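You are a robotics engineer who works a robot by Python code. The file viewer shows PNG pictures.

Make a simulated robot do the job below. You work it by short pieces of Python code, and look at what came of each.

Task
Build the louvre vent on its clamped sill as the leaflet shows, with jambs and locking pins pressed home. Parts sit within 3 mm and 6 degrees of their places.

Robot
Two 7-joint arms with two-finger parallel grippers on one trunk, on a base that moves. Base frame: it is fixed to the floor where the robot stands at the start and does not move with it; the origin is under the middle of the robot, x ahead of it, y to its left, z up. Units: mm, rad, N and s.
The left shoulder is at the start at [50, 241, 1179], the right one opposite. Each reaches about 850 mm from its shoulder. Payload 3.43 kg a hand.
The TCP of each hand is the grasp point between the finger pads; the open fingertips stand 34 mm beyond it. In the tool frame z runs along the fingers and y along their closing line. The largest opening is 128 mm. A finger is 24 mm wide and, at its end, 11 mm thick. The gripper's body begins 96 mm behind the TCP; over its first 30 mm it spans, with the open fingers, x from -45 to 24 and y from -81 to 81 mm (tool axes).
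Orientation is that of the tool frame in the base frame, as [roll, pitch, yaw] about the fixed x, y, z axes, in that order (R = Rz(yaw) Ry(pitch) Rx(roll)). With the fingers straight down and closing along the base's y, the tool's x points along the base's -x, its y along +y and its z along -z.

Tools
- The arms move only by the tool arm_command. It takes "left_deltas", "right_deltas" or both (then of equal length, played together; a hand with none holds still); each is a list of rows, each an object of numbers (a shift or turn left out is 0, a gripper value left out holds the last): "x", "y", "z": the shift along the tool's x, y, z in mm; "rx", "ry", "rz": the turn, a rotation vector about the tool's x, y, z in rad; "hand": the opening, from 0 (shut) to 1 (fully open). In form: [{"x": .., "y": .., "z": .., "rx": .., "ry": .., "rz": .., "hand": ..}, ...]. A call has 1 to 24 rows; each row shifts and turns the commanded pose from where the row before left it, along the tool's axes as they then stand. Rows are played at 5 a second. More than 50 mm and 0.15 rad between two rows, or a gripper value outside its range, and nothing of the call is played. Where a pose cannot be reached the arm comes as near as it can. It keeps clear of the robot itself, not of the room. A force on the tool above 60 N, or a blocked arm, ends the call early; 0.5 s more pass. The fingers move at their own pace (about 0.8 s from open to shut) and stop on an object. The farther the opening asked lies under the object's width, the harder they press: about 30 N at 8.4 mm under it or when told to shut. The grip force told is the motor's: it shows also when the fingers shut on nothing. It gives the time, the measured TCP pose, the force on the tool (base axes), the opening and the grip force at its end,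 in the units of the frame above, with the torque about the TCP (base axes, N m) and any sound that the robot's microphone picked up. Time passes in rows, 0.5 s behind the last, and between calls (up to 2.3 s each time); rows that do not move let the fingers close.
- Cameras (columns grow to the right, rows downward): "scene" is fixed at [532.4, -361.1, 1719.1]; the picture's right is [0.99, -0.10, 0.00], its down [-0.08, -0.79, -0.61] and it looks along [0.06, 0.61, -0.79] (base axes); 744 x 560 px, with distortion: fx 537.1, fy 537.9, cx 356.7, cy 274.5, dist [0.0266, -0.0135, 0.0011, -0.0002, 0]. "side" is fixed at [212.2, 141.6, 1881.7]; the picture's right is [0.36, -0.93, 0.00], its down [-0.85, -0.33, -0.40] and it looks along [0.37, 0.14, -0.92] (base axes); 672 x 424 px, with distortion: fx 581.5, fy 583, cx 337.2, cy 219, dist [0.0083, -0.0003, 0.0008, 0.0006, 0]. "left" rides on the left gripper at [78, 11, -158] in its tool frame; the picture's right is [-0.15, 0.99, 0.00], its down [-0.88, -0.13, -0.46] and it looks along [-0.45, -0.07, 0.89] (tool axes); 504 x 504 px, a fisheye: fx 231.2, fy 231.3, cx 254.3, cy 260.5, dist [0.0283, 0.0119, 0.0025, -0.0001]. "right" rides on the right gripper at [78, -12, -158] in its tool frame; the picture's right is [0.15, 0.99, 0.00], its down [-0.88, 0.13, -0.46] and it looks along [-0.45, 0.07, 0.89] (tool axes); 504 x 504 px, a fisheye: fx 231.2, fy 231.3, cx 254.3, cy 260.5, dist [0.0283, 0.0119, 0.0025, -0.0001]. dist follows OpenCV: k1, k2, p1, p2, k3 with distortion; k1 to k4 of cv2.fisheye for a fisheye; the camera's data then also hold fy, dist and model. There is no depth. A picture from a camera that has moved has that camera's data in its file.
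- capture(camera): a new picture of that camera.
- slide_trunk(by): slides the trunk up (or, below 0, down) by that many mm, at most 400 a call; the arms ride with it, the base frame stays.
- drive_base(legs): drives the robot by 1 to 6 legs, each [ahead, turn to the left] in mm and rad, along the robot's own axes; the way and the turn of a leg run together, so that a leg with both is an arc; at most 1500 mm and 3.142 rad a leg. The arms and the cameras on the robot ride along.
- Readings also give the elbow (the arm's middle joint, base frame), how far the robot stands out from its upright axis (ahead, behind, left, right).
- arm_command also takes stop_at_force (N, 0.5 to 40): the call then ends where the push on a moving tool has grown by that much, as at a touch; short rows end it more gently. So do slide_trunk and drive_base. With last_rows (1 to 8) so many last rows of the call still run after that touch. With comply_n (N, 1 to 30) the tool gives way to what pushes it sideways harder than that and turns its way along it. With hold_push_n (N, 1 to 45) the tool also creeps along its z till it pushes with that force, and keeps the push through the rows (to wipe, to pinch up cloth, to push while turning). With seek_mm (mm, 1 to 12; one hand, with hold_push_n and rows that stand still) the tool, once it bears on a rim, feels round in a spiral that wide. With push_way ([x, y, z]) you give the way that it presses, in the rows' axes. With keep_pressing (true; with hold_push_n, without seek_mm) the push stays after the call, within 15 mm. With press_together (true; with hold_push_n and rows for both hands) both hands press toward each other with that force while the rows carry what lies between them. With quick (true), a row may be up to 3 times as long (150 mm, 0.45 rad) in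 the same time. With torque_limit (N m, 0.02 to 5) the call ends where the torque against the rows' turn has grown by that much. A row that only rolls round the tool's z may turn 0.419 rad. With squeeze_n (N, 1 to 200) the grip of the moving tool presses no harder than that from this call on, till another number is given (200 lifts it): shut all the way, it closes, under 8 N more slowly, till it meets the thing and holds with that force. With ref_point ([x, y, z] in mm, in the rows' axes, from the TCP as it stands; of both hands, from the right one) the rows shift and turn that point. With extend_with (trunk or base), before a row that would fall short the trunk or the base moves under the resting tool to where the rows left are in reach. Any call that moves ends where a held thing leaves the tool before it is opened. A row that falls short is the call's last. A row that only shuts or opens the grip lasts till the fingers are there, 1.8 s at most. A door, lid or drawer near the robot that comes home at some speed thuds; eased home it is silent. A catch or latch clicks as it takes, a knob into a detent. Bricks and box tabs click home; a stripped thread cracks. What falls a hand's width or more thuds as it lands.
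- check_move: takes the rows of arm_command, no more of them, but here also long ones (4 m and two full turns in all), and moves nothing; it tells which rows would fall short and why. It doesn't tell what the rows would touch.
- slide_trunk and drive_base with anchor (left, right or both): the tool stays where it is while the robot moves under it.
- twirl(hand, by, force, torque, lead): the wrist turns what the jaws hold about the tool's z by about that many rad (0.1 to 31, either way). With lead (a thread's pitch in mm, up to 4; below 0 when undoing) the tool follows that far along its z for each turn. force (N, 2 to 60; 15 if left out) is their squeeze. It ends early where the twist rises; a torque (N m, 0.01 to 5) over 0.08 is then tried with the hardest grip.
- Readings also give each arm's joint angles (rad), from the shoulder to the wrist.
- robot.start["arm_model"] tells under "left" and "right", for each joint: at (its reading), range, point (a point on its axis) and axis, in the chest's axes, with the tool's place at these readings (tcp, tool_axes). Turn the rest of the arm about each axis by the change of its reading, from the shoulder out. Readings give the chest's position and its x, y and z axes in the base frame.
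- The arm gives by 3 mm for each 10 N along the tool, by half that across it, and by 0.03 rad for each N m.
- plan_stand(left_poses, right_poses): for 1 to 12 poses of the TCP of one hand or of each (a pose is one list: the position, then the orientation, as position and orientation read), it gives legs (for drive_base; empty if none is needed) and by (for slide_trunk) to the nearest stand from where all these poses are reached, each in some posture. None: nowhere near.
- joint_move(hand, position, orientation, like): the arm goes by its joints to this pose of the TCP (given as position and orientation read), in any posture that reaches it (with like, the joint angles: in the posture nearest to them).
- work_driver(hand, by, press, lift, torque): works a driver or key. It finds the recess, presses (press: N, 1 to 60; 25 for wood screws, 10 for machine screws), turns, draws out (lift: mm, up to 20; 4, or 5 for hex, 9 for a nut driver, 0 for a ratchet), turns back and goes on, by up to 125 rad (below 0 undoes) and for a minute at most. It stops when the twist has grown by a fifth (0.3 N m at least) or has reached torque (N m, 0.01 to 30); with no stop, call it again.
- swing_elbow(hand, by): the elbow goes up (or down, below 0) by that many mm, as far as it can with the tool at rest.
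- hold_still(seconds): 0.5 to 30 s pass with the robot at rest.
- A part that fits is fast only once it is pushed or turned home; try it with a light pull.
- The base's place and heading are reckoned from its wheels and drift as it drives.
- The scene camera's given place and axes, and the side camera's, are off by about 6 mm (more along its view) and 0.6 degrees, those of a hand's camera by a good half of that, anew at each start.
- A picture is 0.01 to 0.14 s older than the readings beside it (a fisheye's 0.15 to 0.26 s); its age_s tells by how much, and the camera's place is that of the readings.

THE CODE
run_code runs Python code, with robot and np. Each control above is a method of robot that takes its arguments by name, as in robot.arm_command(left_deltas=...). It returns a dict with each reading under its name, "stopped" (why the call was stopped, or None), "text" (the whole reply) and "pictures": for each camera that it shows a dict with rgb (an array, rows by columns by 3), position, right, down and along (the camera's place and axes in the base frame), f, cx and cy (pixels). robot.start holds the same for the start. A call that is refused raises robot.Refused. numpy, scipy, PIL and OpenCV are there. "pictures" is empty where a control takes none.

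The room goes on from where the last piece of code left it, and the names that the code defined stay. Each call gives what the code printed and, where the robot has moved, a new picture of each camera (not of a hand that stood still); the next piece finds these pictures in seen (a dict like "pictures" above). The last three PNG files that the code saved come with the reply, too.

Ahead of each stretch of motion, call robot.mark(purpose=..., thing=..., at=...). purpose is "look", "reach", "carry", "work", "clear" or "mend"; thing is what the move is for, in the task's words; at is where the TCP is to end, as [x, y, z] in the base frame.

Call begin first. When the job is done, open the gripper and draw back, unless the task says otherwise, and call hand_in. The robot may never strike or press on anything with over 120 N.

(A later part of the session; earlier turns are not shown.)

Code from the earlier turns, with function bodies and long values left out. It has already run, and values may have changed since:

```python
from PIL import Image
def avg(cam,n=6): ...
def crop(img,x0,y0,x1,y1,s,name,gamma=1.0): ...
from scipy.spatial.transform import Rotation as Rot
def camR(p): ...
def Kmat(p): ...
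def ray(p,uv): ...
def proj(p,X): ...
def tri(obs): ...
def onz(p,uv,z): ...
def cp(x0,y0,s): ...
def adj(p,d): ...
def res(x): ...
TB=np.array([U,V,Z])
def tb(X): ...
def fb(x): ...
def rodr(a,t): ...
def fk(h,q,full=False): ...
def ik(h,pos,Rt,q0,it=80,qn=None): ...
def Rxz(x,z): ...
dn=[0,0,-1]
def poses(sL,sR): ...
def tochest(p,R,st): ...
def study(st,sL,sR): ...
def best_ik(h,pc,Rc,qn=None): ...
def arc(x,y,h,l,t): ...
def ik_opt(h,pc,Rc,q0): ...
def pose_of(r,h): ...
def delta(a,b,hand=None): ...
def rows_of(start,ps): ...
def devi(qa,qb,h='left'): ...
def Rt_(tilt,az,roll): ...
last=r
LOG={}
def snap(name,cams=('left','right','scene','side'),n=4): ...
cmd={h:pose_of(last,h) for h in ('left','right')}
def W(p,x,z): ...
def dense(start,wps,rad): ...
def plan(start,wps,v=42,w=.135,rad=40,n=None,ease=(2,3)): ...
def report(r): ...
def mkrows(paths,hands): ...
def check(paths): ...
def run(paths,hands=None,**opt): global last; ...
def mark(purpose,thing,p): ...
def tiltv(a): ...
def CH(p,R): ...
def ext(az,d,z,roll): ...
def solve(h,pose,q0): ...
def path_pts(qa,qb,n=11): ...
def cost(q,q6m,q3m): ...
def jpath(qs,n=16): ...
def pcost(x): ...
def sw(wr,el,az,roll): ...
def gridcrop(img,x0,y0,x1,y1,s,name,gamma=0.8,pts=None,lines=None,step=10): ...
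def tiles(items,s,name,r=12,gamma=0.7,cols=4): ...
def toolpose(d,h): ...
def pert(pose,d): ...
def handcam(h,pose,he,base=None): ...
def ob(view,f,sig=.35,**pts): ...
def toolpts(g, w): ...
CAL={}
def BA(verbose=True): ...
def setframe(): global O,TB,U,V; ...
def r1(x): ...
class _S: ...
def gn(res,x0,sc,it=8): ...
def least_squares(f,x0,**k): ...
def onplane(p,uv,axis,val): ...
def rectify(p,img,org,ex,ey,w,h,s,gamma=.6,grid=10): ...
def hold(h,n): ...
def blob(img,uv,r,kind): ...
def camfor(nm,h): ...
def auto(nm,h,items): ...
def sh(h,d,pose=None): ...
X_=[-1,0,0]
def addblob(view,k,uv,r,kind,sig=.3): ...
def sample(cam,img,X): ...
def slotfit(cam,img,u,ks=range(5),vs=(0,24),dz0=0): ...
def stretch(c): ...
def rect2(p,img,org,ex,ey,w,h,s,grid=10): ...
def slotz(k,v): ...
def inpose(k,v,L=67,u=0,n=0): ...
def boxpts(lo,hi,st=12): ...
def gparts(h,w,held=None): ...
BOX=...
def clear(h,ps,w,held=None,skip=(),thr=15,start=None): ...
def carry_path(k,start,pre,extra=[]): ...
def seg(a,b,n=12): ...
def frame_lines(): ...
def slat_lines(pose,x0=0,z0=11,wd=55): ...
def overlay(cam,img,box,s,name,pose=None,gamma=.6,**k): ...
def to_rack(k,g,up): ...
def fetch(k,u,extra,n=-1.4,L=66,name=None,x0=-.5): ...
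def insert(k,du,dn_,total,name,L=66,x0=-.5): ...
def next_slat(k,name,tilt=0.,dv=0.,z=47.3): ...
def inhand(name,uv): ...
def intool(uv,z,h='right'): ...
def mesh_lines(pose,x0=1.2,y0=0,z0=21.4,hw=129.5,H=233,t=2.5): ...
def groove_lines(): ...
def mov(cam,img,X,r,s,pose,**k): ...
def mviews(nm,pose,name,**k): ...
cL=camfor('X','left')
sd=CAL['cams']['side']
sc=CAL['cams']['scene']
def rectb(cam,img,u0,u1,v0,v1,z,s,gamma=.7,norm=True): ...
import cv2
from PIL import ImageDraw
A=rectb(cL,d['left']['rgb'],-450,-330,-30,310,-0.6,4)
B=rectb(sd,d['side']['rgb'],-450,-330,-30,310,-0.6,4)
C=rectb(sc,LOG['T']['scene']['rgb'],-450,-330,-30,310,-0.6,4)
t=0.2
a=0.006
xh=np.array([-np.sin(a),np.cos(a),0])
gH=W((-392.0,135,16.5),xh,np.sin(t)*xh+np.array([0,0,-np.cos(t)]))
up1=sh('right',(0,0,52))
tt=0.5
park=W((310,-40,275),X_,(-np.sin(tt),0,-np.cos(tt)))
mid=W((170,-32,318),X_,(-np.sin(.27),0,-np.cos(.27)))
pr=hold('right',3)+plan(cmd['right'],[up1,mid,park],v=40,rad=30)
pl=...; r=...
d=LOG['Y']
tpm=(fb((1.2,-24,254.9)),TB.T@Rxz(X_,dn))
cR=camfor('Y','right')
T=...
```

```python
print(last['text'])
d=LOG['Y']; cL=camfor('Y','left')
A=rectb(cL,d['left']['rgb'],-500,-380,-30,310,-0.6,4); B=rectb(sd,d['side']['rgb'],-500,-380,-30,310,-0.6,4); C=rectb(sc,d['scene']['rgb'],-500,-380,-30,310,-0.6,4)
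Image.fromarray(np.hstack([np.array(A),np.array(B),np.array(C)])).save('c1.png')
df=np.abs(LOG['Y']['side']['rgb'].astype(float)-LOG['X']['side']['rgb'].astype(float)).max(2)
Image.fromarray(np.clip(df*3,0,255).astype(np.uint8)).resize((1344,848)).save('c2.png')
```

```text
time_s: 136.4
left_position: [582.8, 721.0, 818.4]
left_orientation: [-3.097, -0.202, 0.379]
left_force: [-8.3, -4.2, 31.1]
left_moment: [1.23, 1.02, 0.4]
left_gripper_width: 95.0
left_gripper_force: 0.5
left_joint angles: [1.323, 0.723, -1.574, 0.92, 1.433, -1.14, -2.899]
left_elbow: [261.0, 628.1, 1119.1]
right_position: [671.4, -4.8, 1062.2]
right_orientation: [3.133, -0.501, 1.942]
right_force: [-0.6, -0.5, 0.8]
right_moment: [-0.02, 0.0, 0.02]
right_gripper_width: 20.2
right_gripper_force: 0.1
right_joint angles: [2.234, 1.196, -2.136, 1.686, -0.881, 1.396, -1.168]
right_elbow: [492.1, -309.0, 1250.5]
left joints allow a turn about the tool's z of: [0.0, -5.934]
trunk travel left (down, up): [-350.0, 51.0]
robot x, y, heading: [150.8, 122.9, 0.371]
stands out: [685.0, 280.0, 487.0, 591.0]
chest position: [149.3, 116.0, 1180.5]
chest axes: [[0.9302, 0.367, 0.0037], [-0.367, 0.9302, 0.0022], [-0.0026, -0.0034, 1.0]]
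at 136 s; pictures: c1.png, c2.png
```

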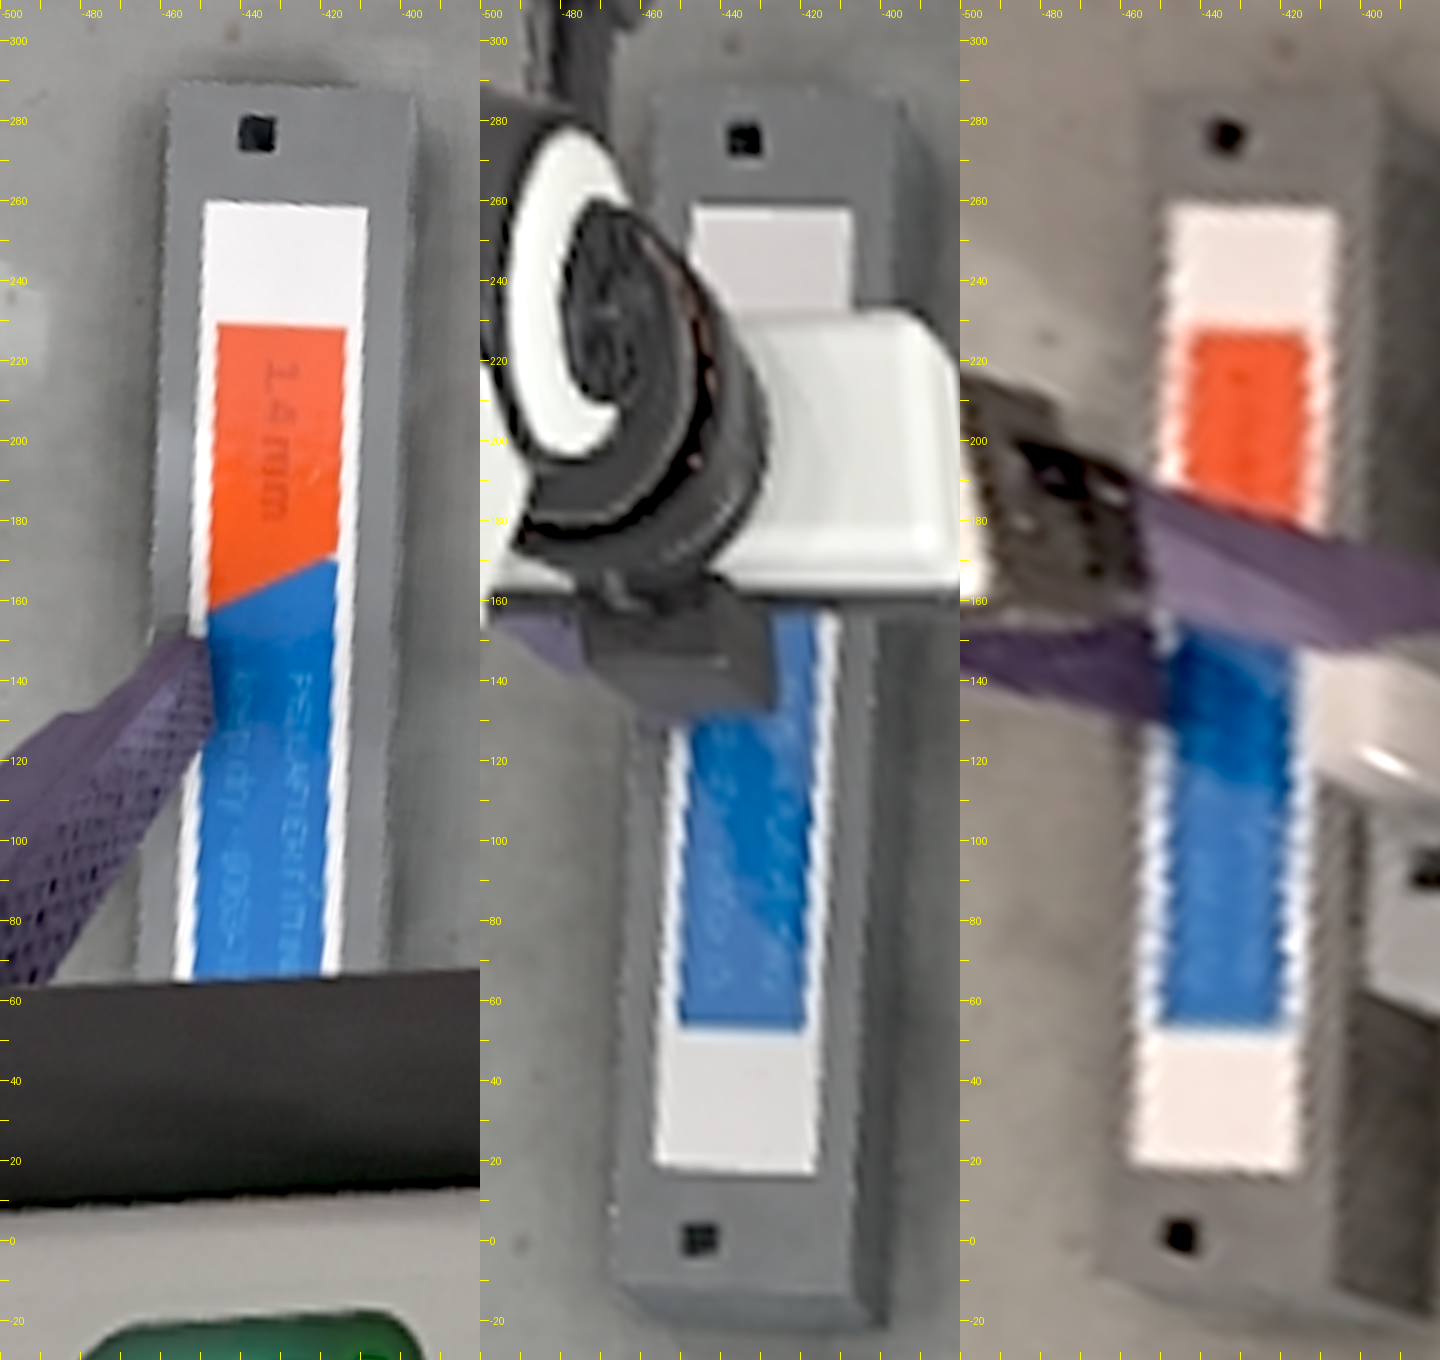

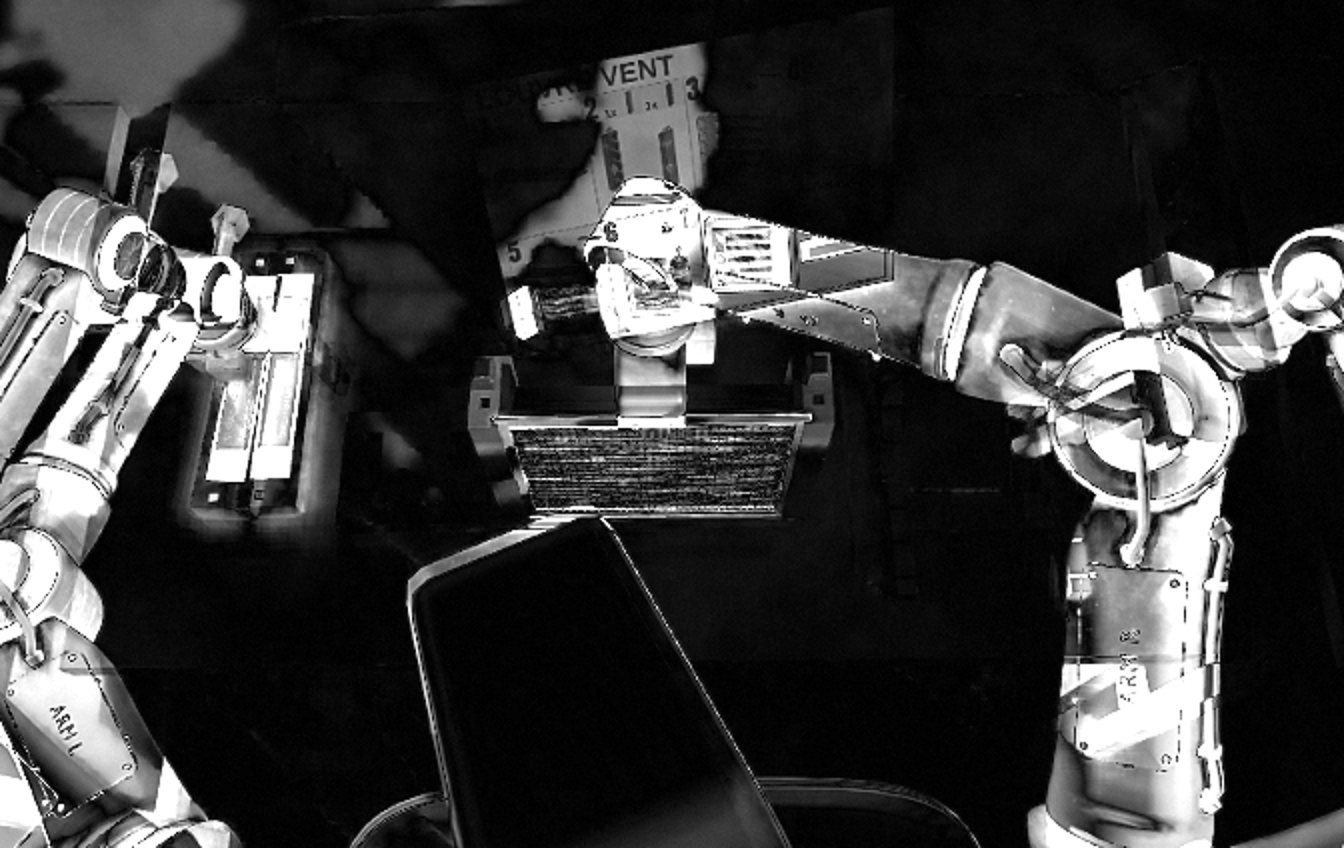

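```python
def holes_side(nm,g):
    out=[]
    for p in g:
        b=blob(LOG[nm]['side']['rgb'],proj(sd,fb(np.array([p])))[0],3,'dark'); b2=blob(LOG[nm]['scene']['rgb'],proj(sc,fb(np.array([p])))[0],3,'dark')
        o=[]
        for c,bb in((sd,b),(sc,b2)):
            P=tb(c['position']); D=np.array(ray(c,bb)).reshape(-1)[-3:]@TB.T if False else None
            o.append(onplane(c,bb,2,p[2]))
        out.append(o)
    return np.array(out)
hs=holes_side('Y',[(-434.2,275.5,-0.6),(-445,0.5,-0.6)]); print(hs)
def headpose(far,near,t,dz=16.5,back=5):
    xh=np.r_[(far-near)[:2],0]; xh/=np.linalg.norm(xh); n=np.array([xh[1],-xh[0],0]); c=(far+near)/2+7.8*n-back*xh; c[2]=dz
    return W(c,xh,np.sin(t)*xh+np.array([0,0,-np.cos(t)]))
far,near=np.array([-434.2,275.7,0]),np.array([-445,0.7,0])
for t in (0.2,0.3,0.1):
    g=headpose(far,near,t); pre=sh('left',(0,0,38),g)
    pl=plan(cmd['left'],[sh('left',(0,0,36)),pre],v=20,rad=15)+plan(pre,[g],v=15)
    print(t,len(pl),tb(g[0])); check({'left':pl})
```

```text
[[[-434.01  274.9    -0.6 ]
  [-433.63  275.74   -0.6 ]]

 [[-445.28    0.07   -0.6 ]
  [-444.6     0.85   -0.6 ]]]
0.2 13 [-432.   132.9   16.5]
check: left hand would fall short: row 5, 6, 10 (row 5: joint 7 at its end (1 is at the shoulder); short by 4.0 mm and 0.0 rad; another posture of the arm reaches the last pose; with extend_with the robot looks for a place from which the rows are in reach)
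0.3 13 [-432.   132.9   16.5]
check: left hand would fall short: row 10 (row 10: joint 7 at its end (1 is at the shoulder); short by 8.0 mm and 0.0 rad; another posture of the arm reaches the last pose; with extend_with the robot looks for a place from which the rows are in reach)
0.1 13 [-432.   132.9   16.5]
check: left hand would fall short: row 5, 6, 7, 9, 11 (row 5: joint 7 at its end (1 is at the shoulder); short by 10.0 mm and 0.035 rad; another posture of the arm reaches the last pose; with extend_with the robot looks for a place from which the rows are in reach)
at 136 s; pictures: scene, side
```

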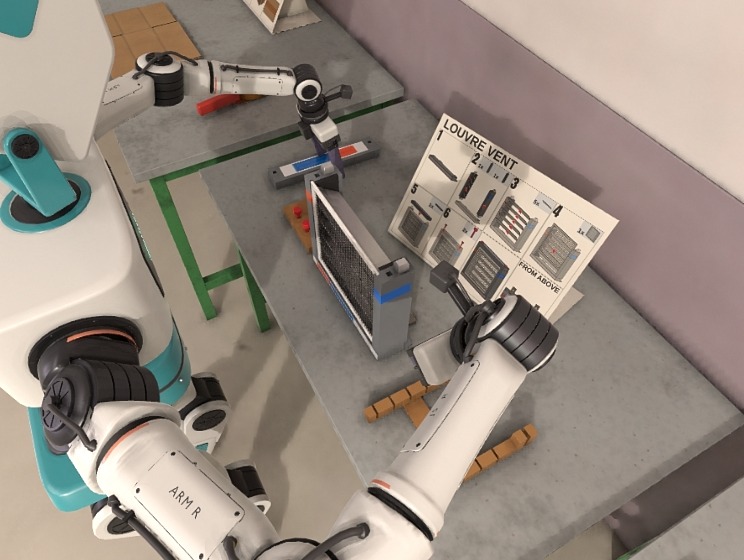

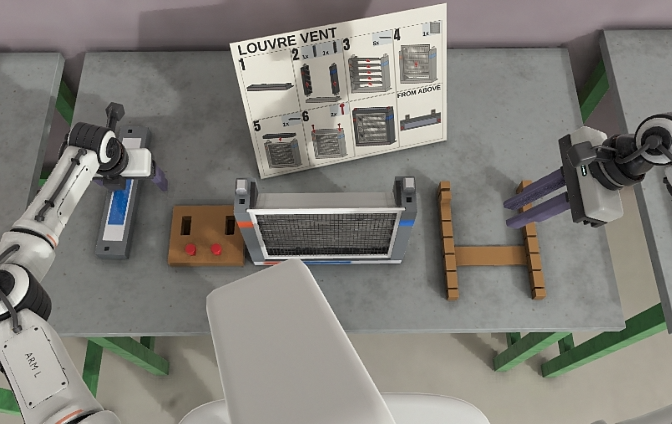

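```python
def yawed(g,a): return (g[0],Rot.from_rotvec([0,0,a]).as_matrix()@g[1])
for t,ya in ((0.35,0),(0.4,0),(0.3,0.03),(0.35,0.03),(0.25,0.06),(0.3,0.06),(0.2,0.09)):
    g=yawed(headpose(far,near,t,back=25*np.sin(t)),ya); pre=sh('left',(0,0,38),g)
    pl=plan(cmd['left'],[sh('left',(0,0,36)),pre],v=20,w=.06,rad=15)+plan(pre,[g],v=15)
    print(t,ya,len(pl),tb(g[0])); check({'left':pl})
```

```text
0.35 0 13 [-432.14  129.33   16.5 ]
check: every row is in reach
0.4 0 14 [-432.19  128.17   16.5 ]
check: every row is in reach
0.3 0.03 13 [-432.1   130.51   16.5 ]
check: every row is in reach
0.35 0.03 13 [-432.14  129.33   16.5 ]
check: every row is in reach
0.25 0.06 13 [-432.05  131.71   16.5 ]
check: every row is in reach
0.3 0.06 13 [-432.1   130.51   16.5 ]
check: every row is in reach
0.2 0.09 13 [-432.    132.93   16.5 ]
check: every row is in reach
at 136 s; pictures: scene, side
```

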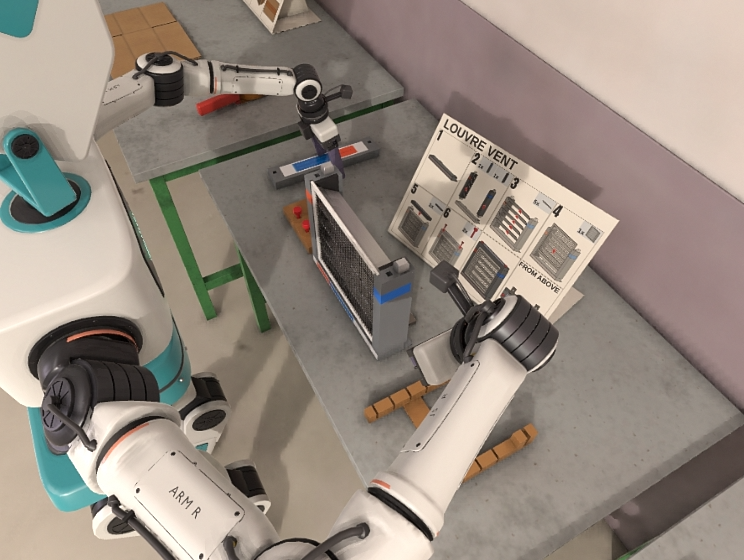

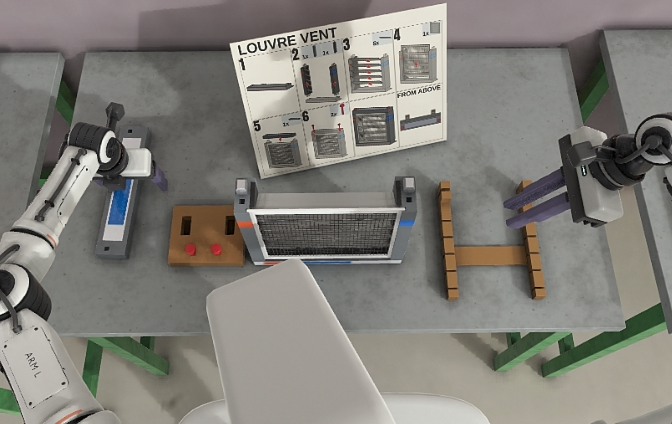

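```python
t=0.35
g=yawed(headpose(far,near,t,back=25*np.sin(t)),0.015); pre=sh('left',(0,0,38),g)
pl=plan(cmd['left'],[sh('left',(0,0,38)),pre],v=20,w=.06,rad=12)
mark('mend','head',pre[0])
r=run({'left':pl})
snap('Z',n=4); d=LOG['Z']; cL=camfor('Z','left')
A=rectb(cL,d['left']['rgb'],-500,-380,-30,310,-0.6,3); B=rectb(sd,d['side']['rgb'],-500,-380,-30,310,-0.6,3); C=rectb(sc,d['scene']['rgb'],-500,-380,-30,310,-0.6,3)
Image.fromarray(np.hstack([np.array(A),np.array(B),np.array(C)])).save('c1.png')
b=blob(d['left']['rgb'],proj(cL,fb(np.array([[-434.2,275.5,-0.6]])))[0],5,'dark'); print(onplane(cL,b,2,-0.6))
```

```text
t 138.1 stopped: None chest [151.5, 120.0, 1181.5] {}
  left at [-435.4  127.9   56.9] -cmd [-3.2 -1.5  2.4] rot [0. 4. 2.] F [0.5 0.7 0.6] M [0.   0.01 0.02] w 94.7 0.1 q [1.314, 0.935, -1.543, 1.127, 1.436, -1.0, -2.946]
  right at [310.3 -40.9 277.5] -cmd [ 0.3 -0.9  2.5] rot [ 2. -1. -1.] F [ 1.3 -0.6  0.1] M [-0.   -0.01  0.  ] w 20.2 0.1 q [2.234, 1.196, -2.136, 1.686, -0.881, 1.396, -1.168]
  >> left joints allow a turn about the tool's z of: [0.0, -5.934]
[-437.38  278.28   -0.6 ]
at 138 s; pictures: scene, left, side, c1.png
```

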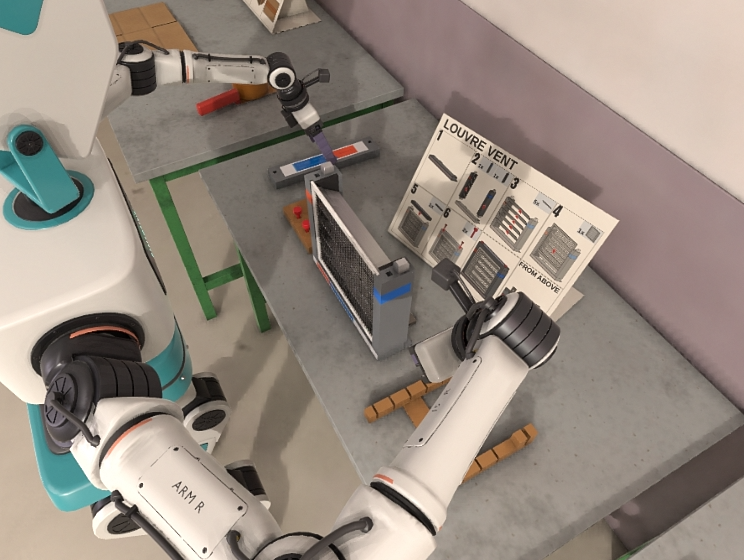

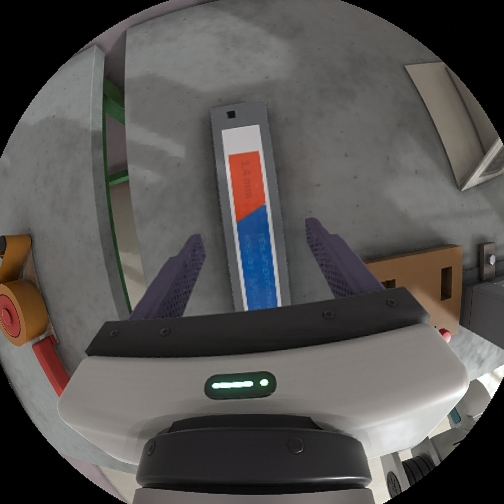

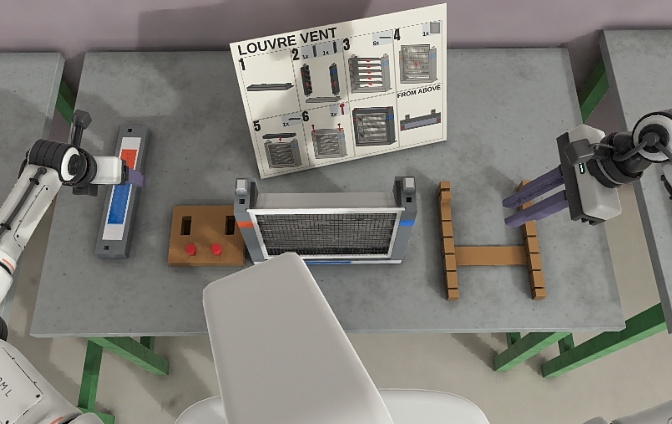

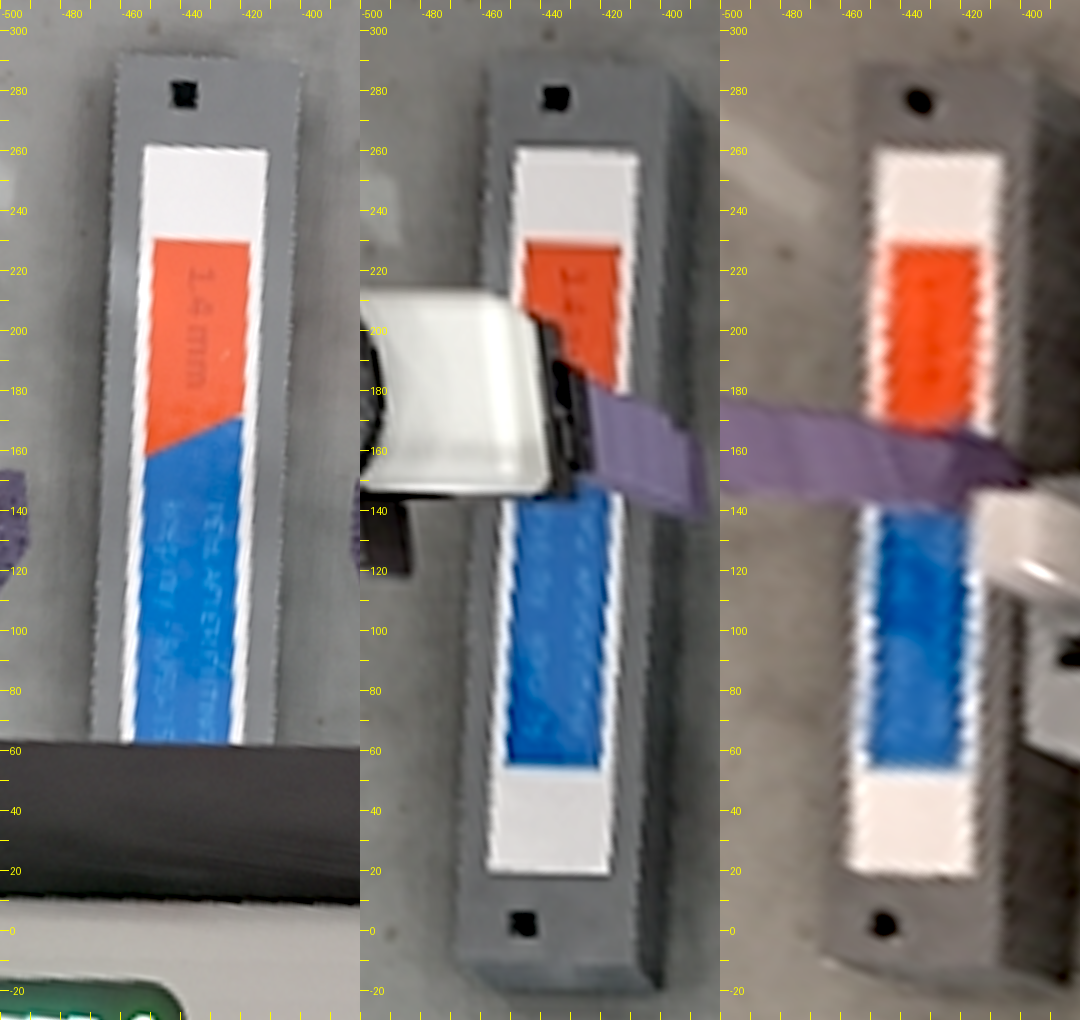

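```python
g2=sh('left',(0,1.8,-0.5),g)
mark('reach','head',g2[0])
pl=plan(cmd['left'],[g2],v=8,ease=(0,1))
r=run({'left':pl},stop_at_force=6)
if not r['stopped']:
    r=run({'left':hold('left',1)},hands={'left':{0:0.0}})
snap('AA',n=4); d=LOG['AA']; cL=camfor('AA','left'); tp=toolpose(d,'left'); print(tb(tp[0]))
A=rectb(cL,d['left']['rgb'],-500,-380,-30,310,-0.6,3); B=rectb(sd,d['side']['rgb'],-500,-380,-30,310,-0.6,3); C=rectb(sc,d['scene']['rgb'],-500,-380,-30,310,-0.6,3)
Image.fromarray(np.hstack([np.array(A),np.array(B),np.array(C)])).save('c1.png')
```

```text
t 140.1 stopped: None chest [151.6, 120.0, 1181.5] {}
  left at [-435.4  130.7   16.5] -cmd [-3.3 -0.4  0.5] rot [0. 4. 2.] F [-0.1 -0.1  0.2] M [-0.02  0.02  0.  ] w 94.7 0.0 q [1.239, 0.88, -1.538, 1.035, 1.44, -0.925, -2.981]
  right at [310.5 -40.9 277.4] -cmd [ 0.5 -0.9  2.4] rot [ 2. -1. -1.] F [ 0.  -1.1  0.9] M [-0.01 -0.02  0.01] w 20.2 0.0 q [2.234, 1.196, -2.136, 1.686, -0.881, 1.396, -1.168]
  >> left joints allow a turn about the tool's z of: [0.0, -5.934]
t 141.5 stopped: None chest [151.7, 120.0, 1181.5] {}
  left at [-435.1  130.7   16.5] -cmd [-3.  -0.5  0.5] rot [ 1.  4. -1.] F [-0.2 -1.3  0.5] M [ 0.05  0.02 -0.03] w 60.0 28.9 q [1.239, 0.88, -1.536, 1.035, 1.442, -0.925, -2.986]
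  right at [310.5 -40.9 277.3] -cmd [ 0.5 -0.9  2.3] rot [ 2. -1. -1.] F [-0.6  0.3  0. ] M [ 0.02 -0.02 -0.07] w 20.2 0.1 q [2.234, 1.196, -2.136, 1.686, -0.881, 1.396, -1.168]
  >> left joints allow a turn about the tool's z of: [0.0, -5.934]
[-434.84  131.46   17.07]
at 142 s; pictures: scene, left, side, c1.png
```

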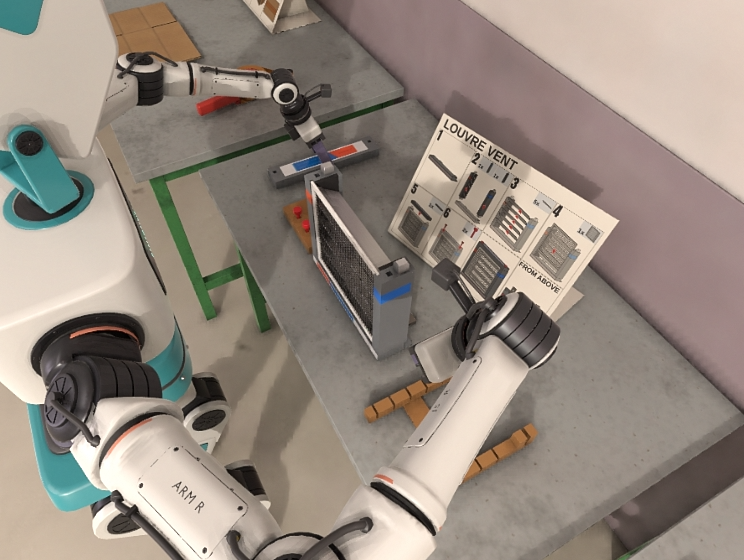

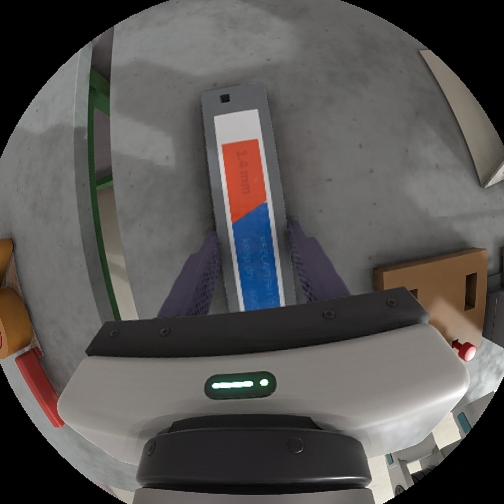

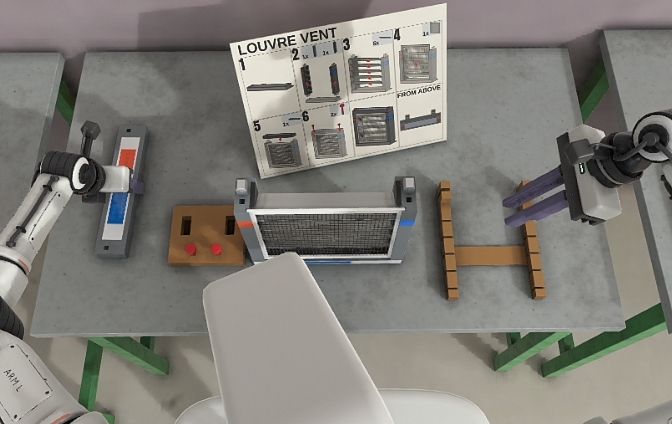

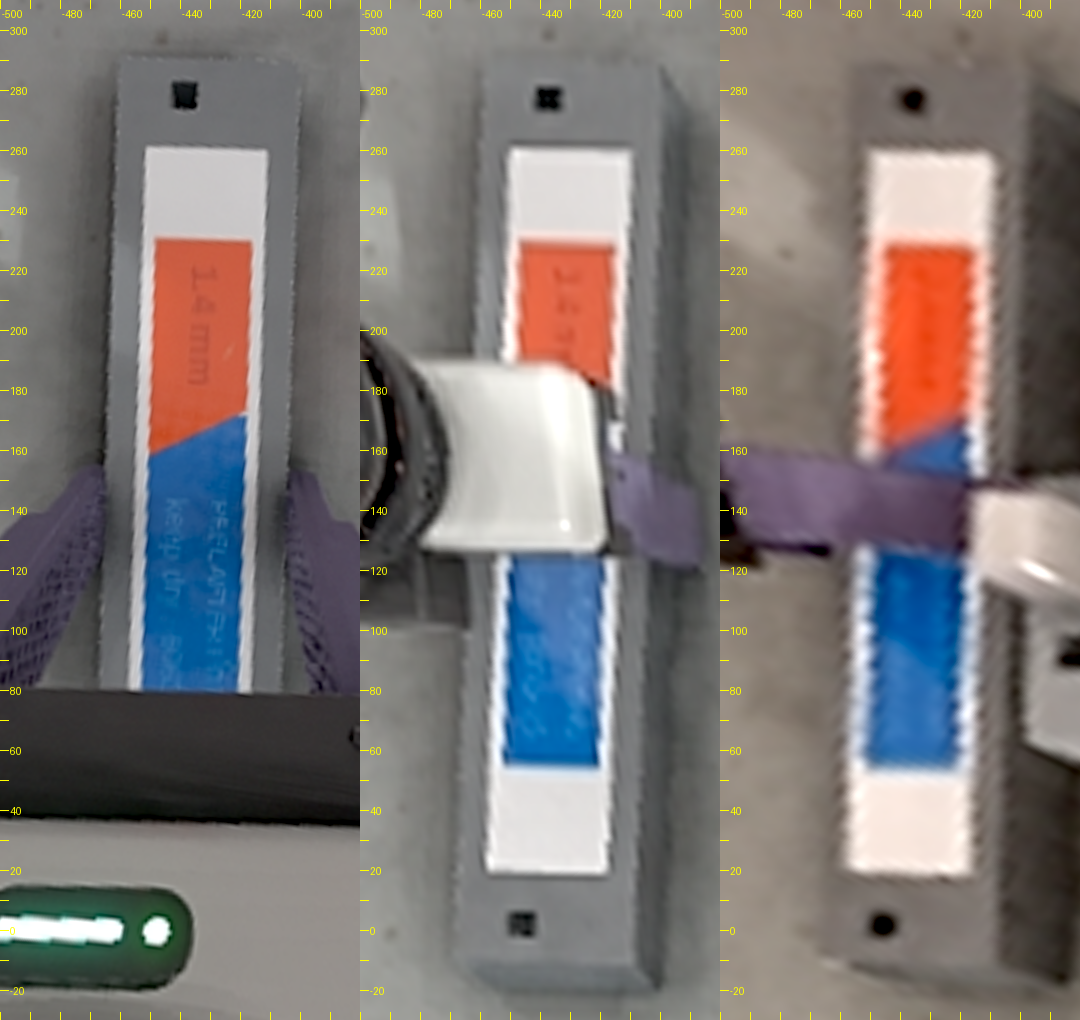

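```python
hs=holes_side('AA',[(-436.8,277,-0.6),(-445.6,2,-0.6)]); print(hs)
b=blob(d['left']['rgb'],proj(cL,fb(np.array([[-438,278,-0.6]])))[0],6,'dark'); print(b,onplane(cL,b,2,-0.6)); bAA=b
far=hs[0].mean(0); near=hs[1].mean(0)
ex=(near-far); ex/=np.linalg.norm(ex); ez=np.array([0,0,1.]); ey=np.cross(ez,ex)
Rh=TB.T@np.c_[ex,ey,ez]; ph=fb((far+near)/2)      # head frame: origin between holes on top face, x to right(blue) end, y to the back
tpA=toolpose(LOG['AA'],'left')
HT=(tpA[1].T@(ph-tpA[0]),tpA[1].T@Rh); print(HT)
def tool_for(pb,Rb=np.eye(3),HT_=None):
    H=HT_ or HT; R=(TB.T@Rb)@H[1].T; return (fb(pb)-R@H[0],R)
def head_of(tp,HT_=None):
    H=HT_ or HT; return (tp[0]+tp[1]@H[0],tp[1]@H[1])
Rz=lambda a:Rot.from_rotvec([0,0,a]).as_matrix()
hp=boxpts((-150,-22.2,-24),(150,37.8,0),8)@HT[1].T+HT[0]
hov=tool_for((0,-7.8,257.5+16+11))
a0=np.arctan2(ex[1],ex[0]); print(a0)
wps=[sh('left',(0,0,50)),tool_for((-405,105,215),Rz(a0*0.68)),tool_for((-335,50,305),Rz(a0*.36)),tool_for((-130,0,308),Rz(a0*.06)),tool_for((-10,-7.8,303)),hov]
pl=plan(cmd['left'],wps,v=38,w=.11,rad=60,ease=(3,4)); print(len(pl),tb(hov[0]))
BOX['leaf']=((-180,160,-25),(270,400,250)); BOX['block']=((-334,-33,-25),(-179,96,23)); BOX['mesh']=((-130,-27,0),(130,-21,234))
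check({'left':pl+[tool_for((0,-7.8,257.5))]}); clear('left',pl,60,held=hp,thr=30)
```

```text
[[[-437.22  277.21   -0.6 ]
  [-435.99  276.13   -0.6 ]]

 [[-446.03    2.14   -0.6 ]
  [-445.75    1.86   -0.6 ]]]
[224.61  97.99] [-438.57  278.32   -0.6 ]
(array([ 1.15, -6.52, 19.27]), array([[-0.94, -0.01,  0.34],
       [-0.01,  1.  , -0.  ],
       [-0.34, -0.01, -0.94]]))
-1.6045853039207907
23 [  7.65  -1.13 302.17]
check: every row is in reach
near: {('fing', 'table'): (6.7, 0), ('held', 'table'): (0.7, 0), ('held', 'tenL'): (10.5, 22), ('held', 'tenR'): (10.5, 22), ('held', 'mesh'): (26.5, 22), ('held', 'jambL'): (27.0, 22), ('held', 'jambR'): (27.0, 22)}
at 142 s; pictures: scene, side
```

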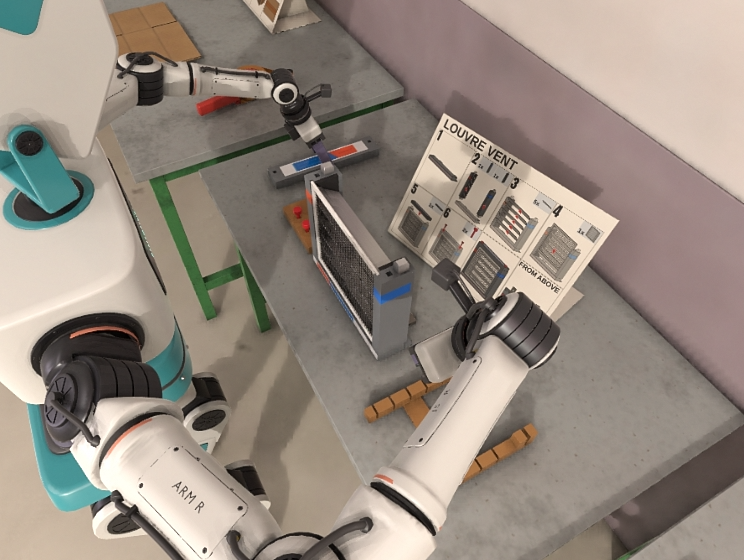

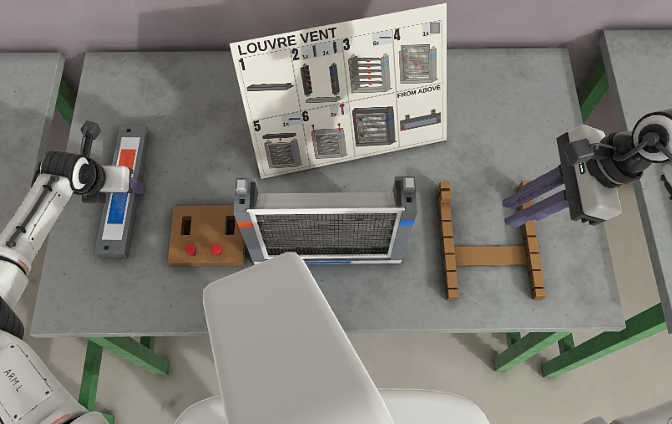

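```python
mark('carry','head',tool_for((0,-7.8,257.5))[0])
r=run({'left':pl})
snap('AB',n=5); d=LOG['AB']; cL=camfor('AB','left'); cR=camfor('AB','right'); tp=toolpose(d,'left'); print(tb(tp[0]))
def head_lines(hpz):
    p,R=hpz; L=[]
    for z in(0,-24):
        o=np.array([[-150,-22.2,z],[150,-22.2,z],[150,37.8,z],[-150,37.8,z],[-150,-22.2,z]])
        L+=[p+seg(a,b,30)@R.T for a,b in zip(o,o[1:])]
    for s_ in(-1,1):
        o=np.array([[-4.5,-4.5,0],[4.5,-4.5,0],[4.5,4.5,0],[-4.5,4.5,0],[-4.5,-4.5,0]])+[s_*137.5,0,0]; L.append(p+o@R.T)
        for y in(-22.2,37.8): L.append(p+np.array([[s_*150,y,0],[s_*150,y,-24]])@R.T)
    return L
def hv(cam,img,c,hpz,half=30,s=8,gamma=.7):
    uv=proj(cam,fb(np.array([c],float)))[0]; x0,y0=int(uv[0]-half),int(uv[1]-half)
    Ls=[(proj(cam,fb(l)),(0,255,0)) for l in groove_lines()]+([(proj(cam,l),(255,0,255)) for l in head_lines(hpz)] if hpz is not None else [])
    im=Image.fromarray(np.clip(img,0,255).astype(np.uint8)).crop((x0,y0,x0+2*half,y0+2*half)).resize((2*half*s,2*half*s),Image.BICUBIC)
    im=Image.fromarray(((np.array(im)/255.)**gamma*255).astype(np.uint8)); dr=ImageDraw.Draw(im)
    for l,col in Ls: dr.line([tuple(q) for q in ((l-[x0,y0]+.5)*s)],fill=col)
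    return np.array(im)
def hviews(nm,hpz,z,name):
    d=LOG[nm]; cL=camfor(nm,'left'); cR=camfor(nm,'right')
    T=[hv(sd,d['side']['rgb'],(-137,0,z),hpz),hv(sd,d['side']['rgb'],(137,0,z),hpz),hv(cL,d['left']['rgb'],(-137,0,z),hpz,48,5),
       hv(sc,d['scene']['rgb'],(-137,0,z),hpz),hv(sc,d['scene']['rgb'],(137,0,z),hpz),hv(cR,d['right']['rgb'],(137,0,z),hpz,48,5)]
    Image.fromarray(np.vstack([np.hstack(T[:3]),np.hstack(T[3:])])).save(name)
hz=head_of(tp); print(tb(hz[0]),Rot.from_matrix(TB@hz[1]).as_rotvec())
hviews('AB',hz,262,'c1.png')
```

```text
t 146.5 stopped: None chest [153.3, 118.4, 1178.7] {}
  left at [  7.8  -0.3 300.1] -cmd [ 0.2  0.8 -2.1] rot [7. 3. 0.] F [ 0.2 -0.2 -2.7] M [-0.04 -0.04  0.01] w 60.0 29.8 q [2.035, -0.169, -1.881, 0.983, 1.988, -1.836, -0.524]
  right at [310.5 -40.6 277.3] -cmd [ 0.5 -0.6  2.3] rot [ 2. -1. -1.] F [-0.5 -0.  -0.5] M [-0.01  0.01 -0.01] w 20.2 0.0 q [2.238, 1.194, -2.129, 1.682, -0.88, 1.405, -1.164]
  >> left joints allow a turn about the tool's z of: [2.443, -2.618]
[  8.32  -0.45 300.59]
[  0.63  -6.99 282.89] [0.01 0.   0.  ]
at 147 s; pictures: scene, left, side, c1.png
```

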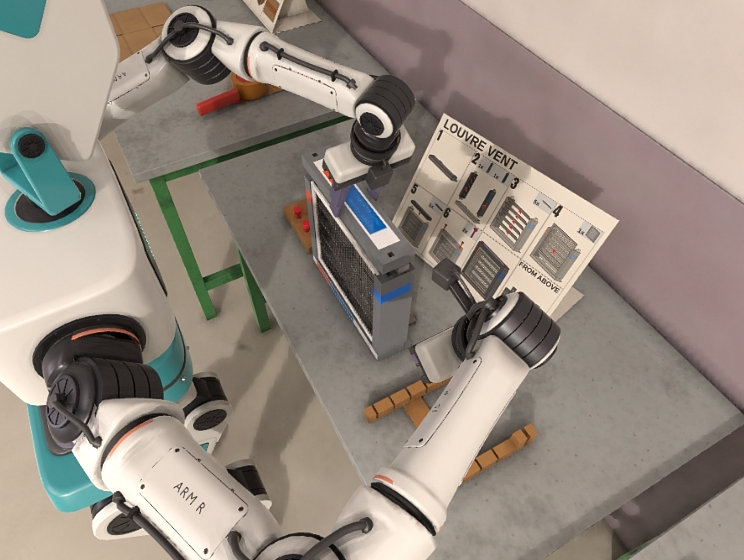

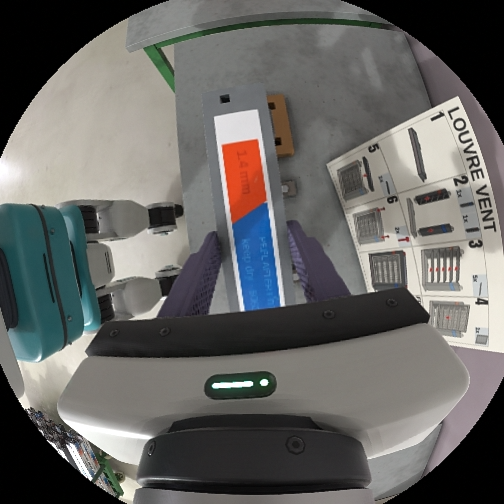

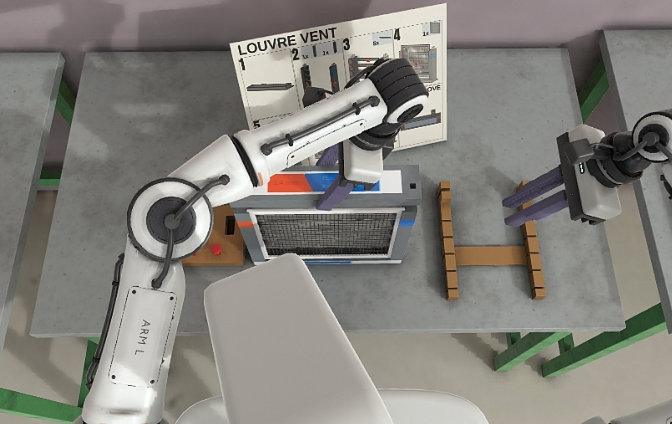

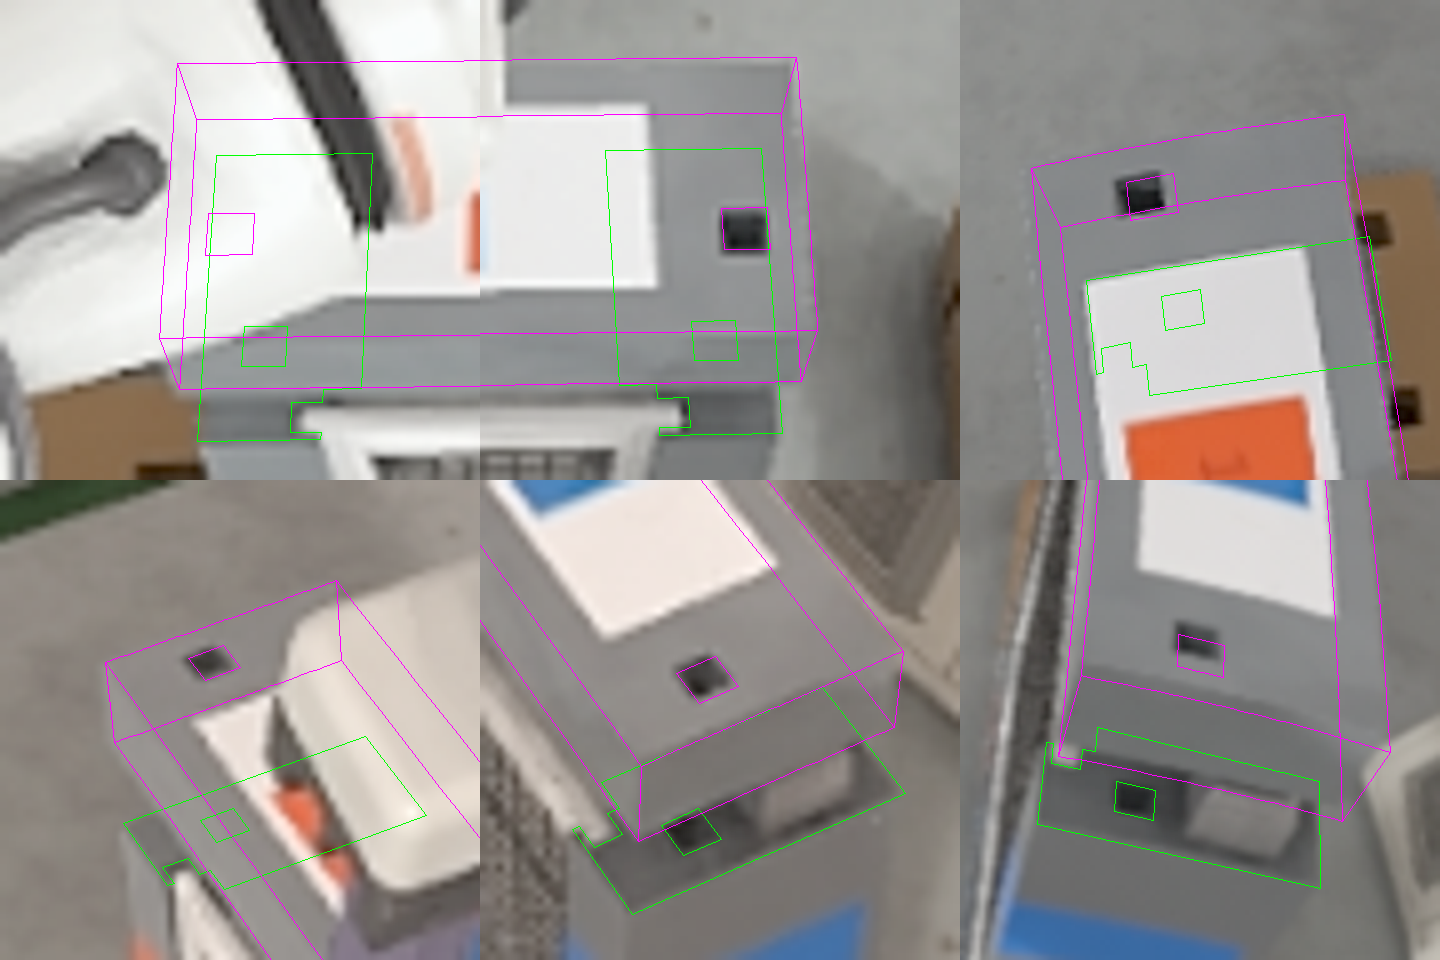

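```python
from scipy.optimize import least_squares
def seeh(cam,img,P,r): return blob(img,proj(cam,np.array([P]))[0],r,'dark')
PL=hz[0]+hz[1]@[-137.5,0,0]; PR=hz[0]+hz[1]@[137.5,0,0]
oR=[(sd,seeh(sd,d['side']['rgb'],PR,4)),(sc,seeh(sc,d['scene']['rgb'],PR,4)),(cR,seeh(cR,d['right']['rgb'],PR,7))]
oL=[(sc,seeh(sc,d['scene']['rgb'],PL,4)),(cL,seeh(cL,d['left']['rgb'],PL,7))]
print(oL[1][1],bAA)
def tri2(obs,P0):
    f=lambda X:np.concatenate([proj(c,np.array([X]))[0]-uv for c,uv in obs]); s=least_squares(f,P0); return tb(s.x).round(2),s.fun.round(2)
print('R',tri2(oR,PR),tri2(oR[:2],PR)); print('L',tri2(oL,PL))
for c,uv in oR+oL: print(onplane(c,uv,2,283))
print('JR in right cam',onplane(cR,seeh(cR,d['right']['rgb'],fb((137.5,-7.8,233.5)),5),2,233.5))
print(tb(PL),tb(PR))
```

```text
[224.51  98.52] [224.61  97.99]
R (array([137.5 ,  -8.56, 284.59]), array([ 0.13, -0.23, -0.42, -0.28, -0.02,  0.24])) (array([137.47,  -7.97, 283.26]), array([-0.01, -0.18, -0.14,  0.12]))
L (array([-137.11,   -9.19,  284.12]), array([-0.18, -0.13,  0.08,  0.09]))
[137.51  -8.16 283.  ]
[137.19  -7.53 283.  ]
[135.37  -8.13 283.  ]
[-137.88   -8.53  283.  ]
[-137.96   -9.36  283.  ]
JR in right cam [136.88  -7.72 233.5 ]
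[-136.87   -7.15  283.28] [138.13  -6.83 282.51]
at 147 s; pictures: none, as the robot has not moved
```

```python
p1=yawed(sh('left',(0,0.7,-4)),-0.002)
pp=[p1]+[sh('left',(0,0,-k),p1) for k in (4,8,11,14,17,20,22.5,24.5,26)]
r=run({'left':pp},stop_at_force=9)
snap('AC',n=5); d=LOG['AC']; cL=camfor('AC','left'); cR=camfor('AC','right'); tp=toolpose(d,'left'); print(tb(tp[0]))
hz=head_of(tp); print(tb(hz[0]))
nom=(fb((0,-7.8,257.5)),TB.T)
hviews('AC',nom,250,'c1.png')
def meas_head(nm,z):
    d=LOG[nm]; cL=camfor(nm,'left'); cR=camfor(nm,'right'); PL=fb((-137.5,-7.8,z)); PR=fb((137.5,-7.8,z))
    oR=[(sd,seeh(sd,d['side']['rgb'],PR,4)),(sc,seeh(sc,d['scene']['rgb'],PR,4)),(cR,seeh(cR,d['right']['rgb'],PR,7))]
    oL=[(sc,seeh(sc,d['scene']['rgb'],PL,4)),(cL,seeh(cL,d['left']['rgb'],PL,7))]
    print('R',tri2(oR,PR)); print('L',tri2(oL,PL))
meas_head('AC',258)
```

```text
t 149.4 stopped: stopped in row 10 (left hand): the force on the tool changed by as much as was asked; the commanded pose now lies on the row's line, as far along as the tool got chest [153.1, 118.5, 1178.6] {}
  left at [  8.   -0.5 273.8] -cmd [0. 0. 0.] rot [0. 0. 0.] F [ 0.4 -0.1 -2.2] M [ 0.02 -0.05 -0.04] w 60.0 29.9 q [1.988, -0.159, -1.888, 1.014, 1.96, -1.803, -0.501]
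  right at [310.4 -40.8 277.2] -cmd [ 0.4 -0.8  2.2] rot [ 2. -1. -1.] F [-0.2 -0.5  0. ] M [-0.01  0.05 -0.02] w 20.2 0.1 q [2.238, 1.194, -2.129, 1.682, -0.88, 1.405, -1.164]
  >> left joints allow a turn about the tool's z of: [2.443, -2.967]
  >> stopped in row 10 (left hand): the force on the tool changed by as much as was asked; the commanded pose now lies on the row's line, as far along as the tool got
[  7.88  -0.12 274.87]
[  0.13  -6.77 257.24]
R (array([136.51,  -7.66, 258.55]), array([-0.03, -0.28, -0.14,  0.1 , -0.07,  0.02]))
L (array([-137.36,   -8.72,  258.86]), array([ 0.02,  0.02, -0.01, -0.01]))
at 149 s; pictures: scene, left, side, c1.png
```

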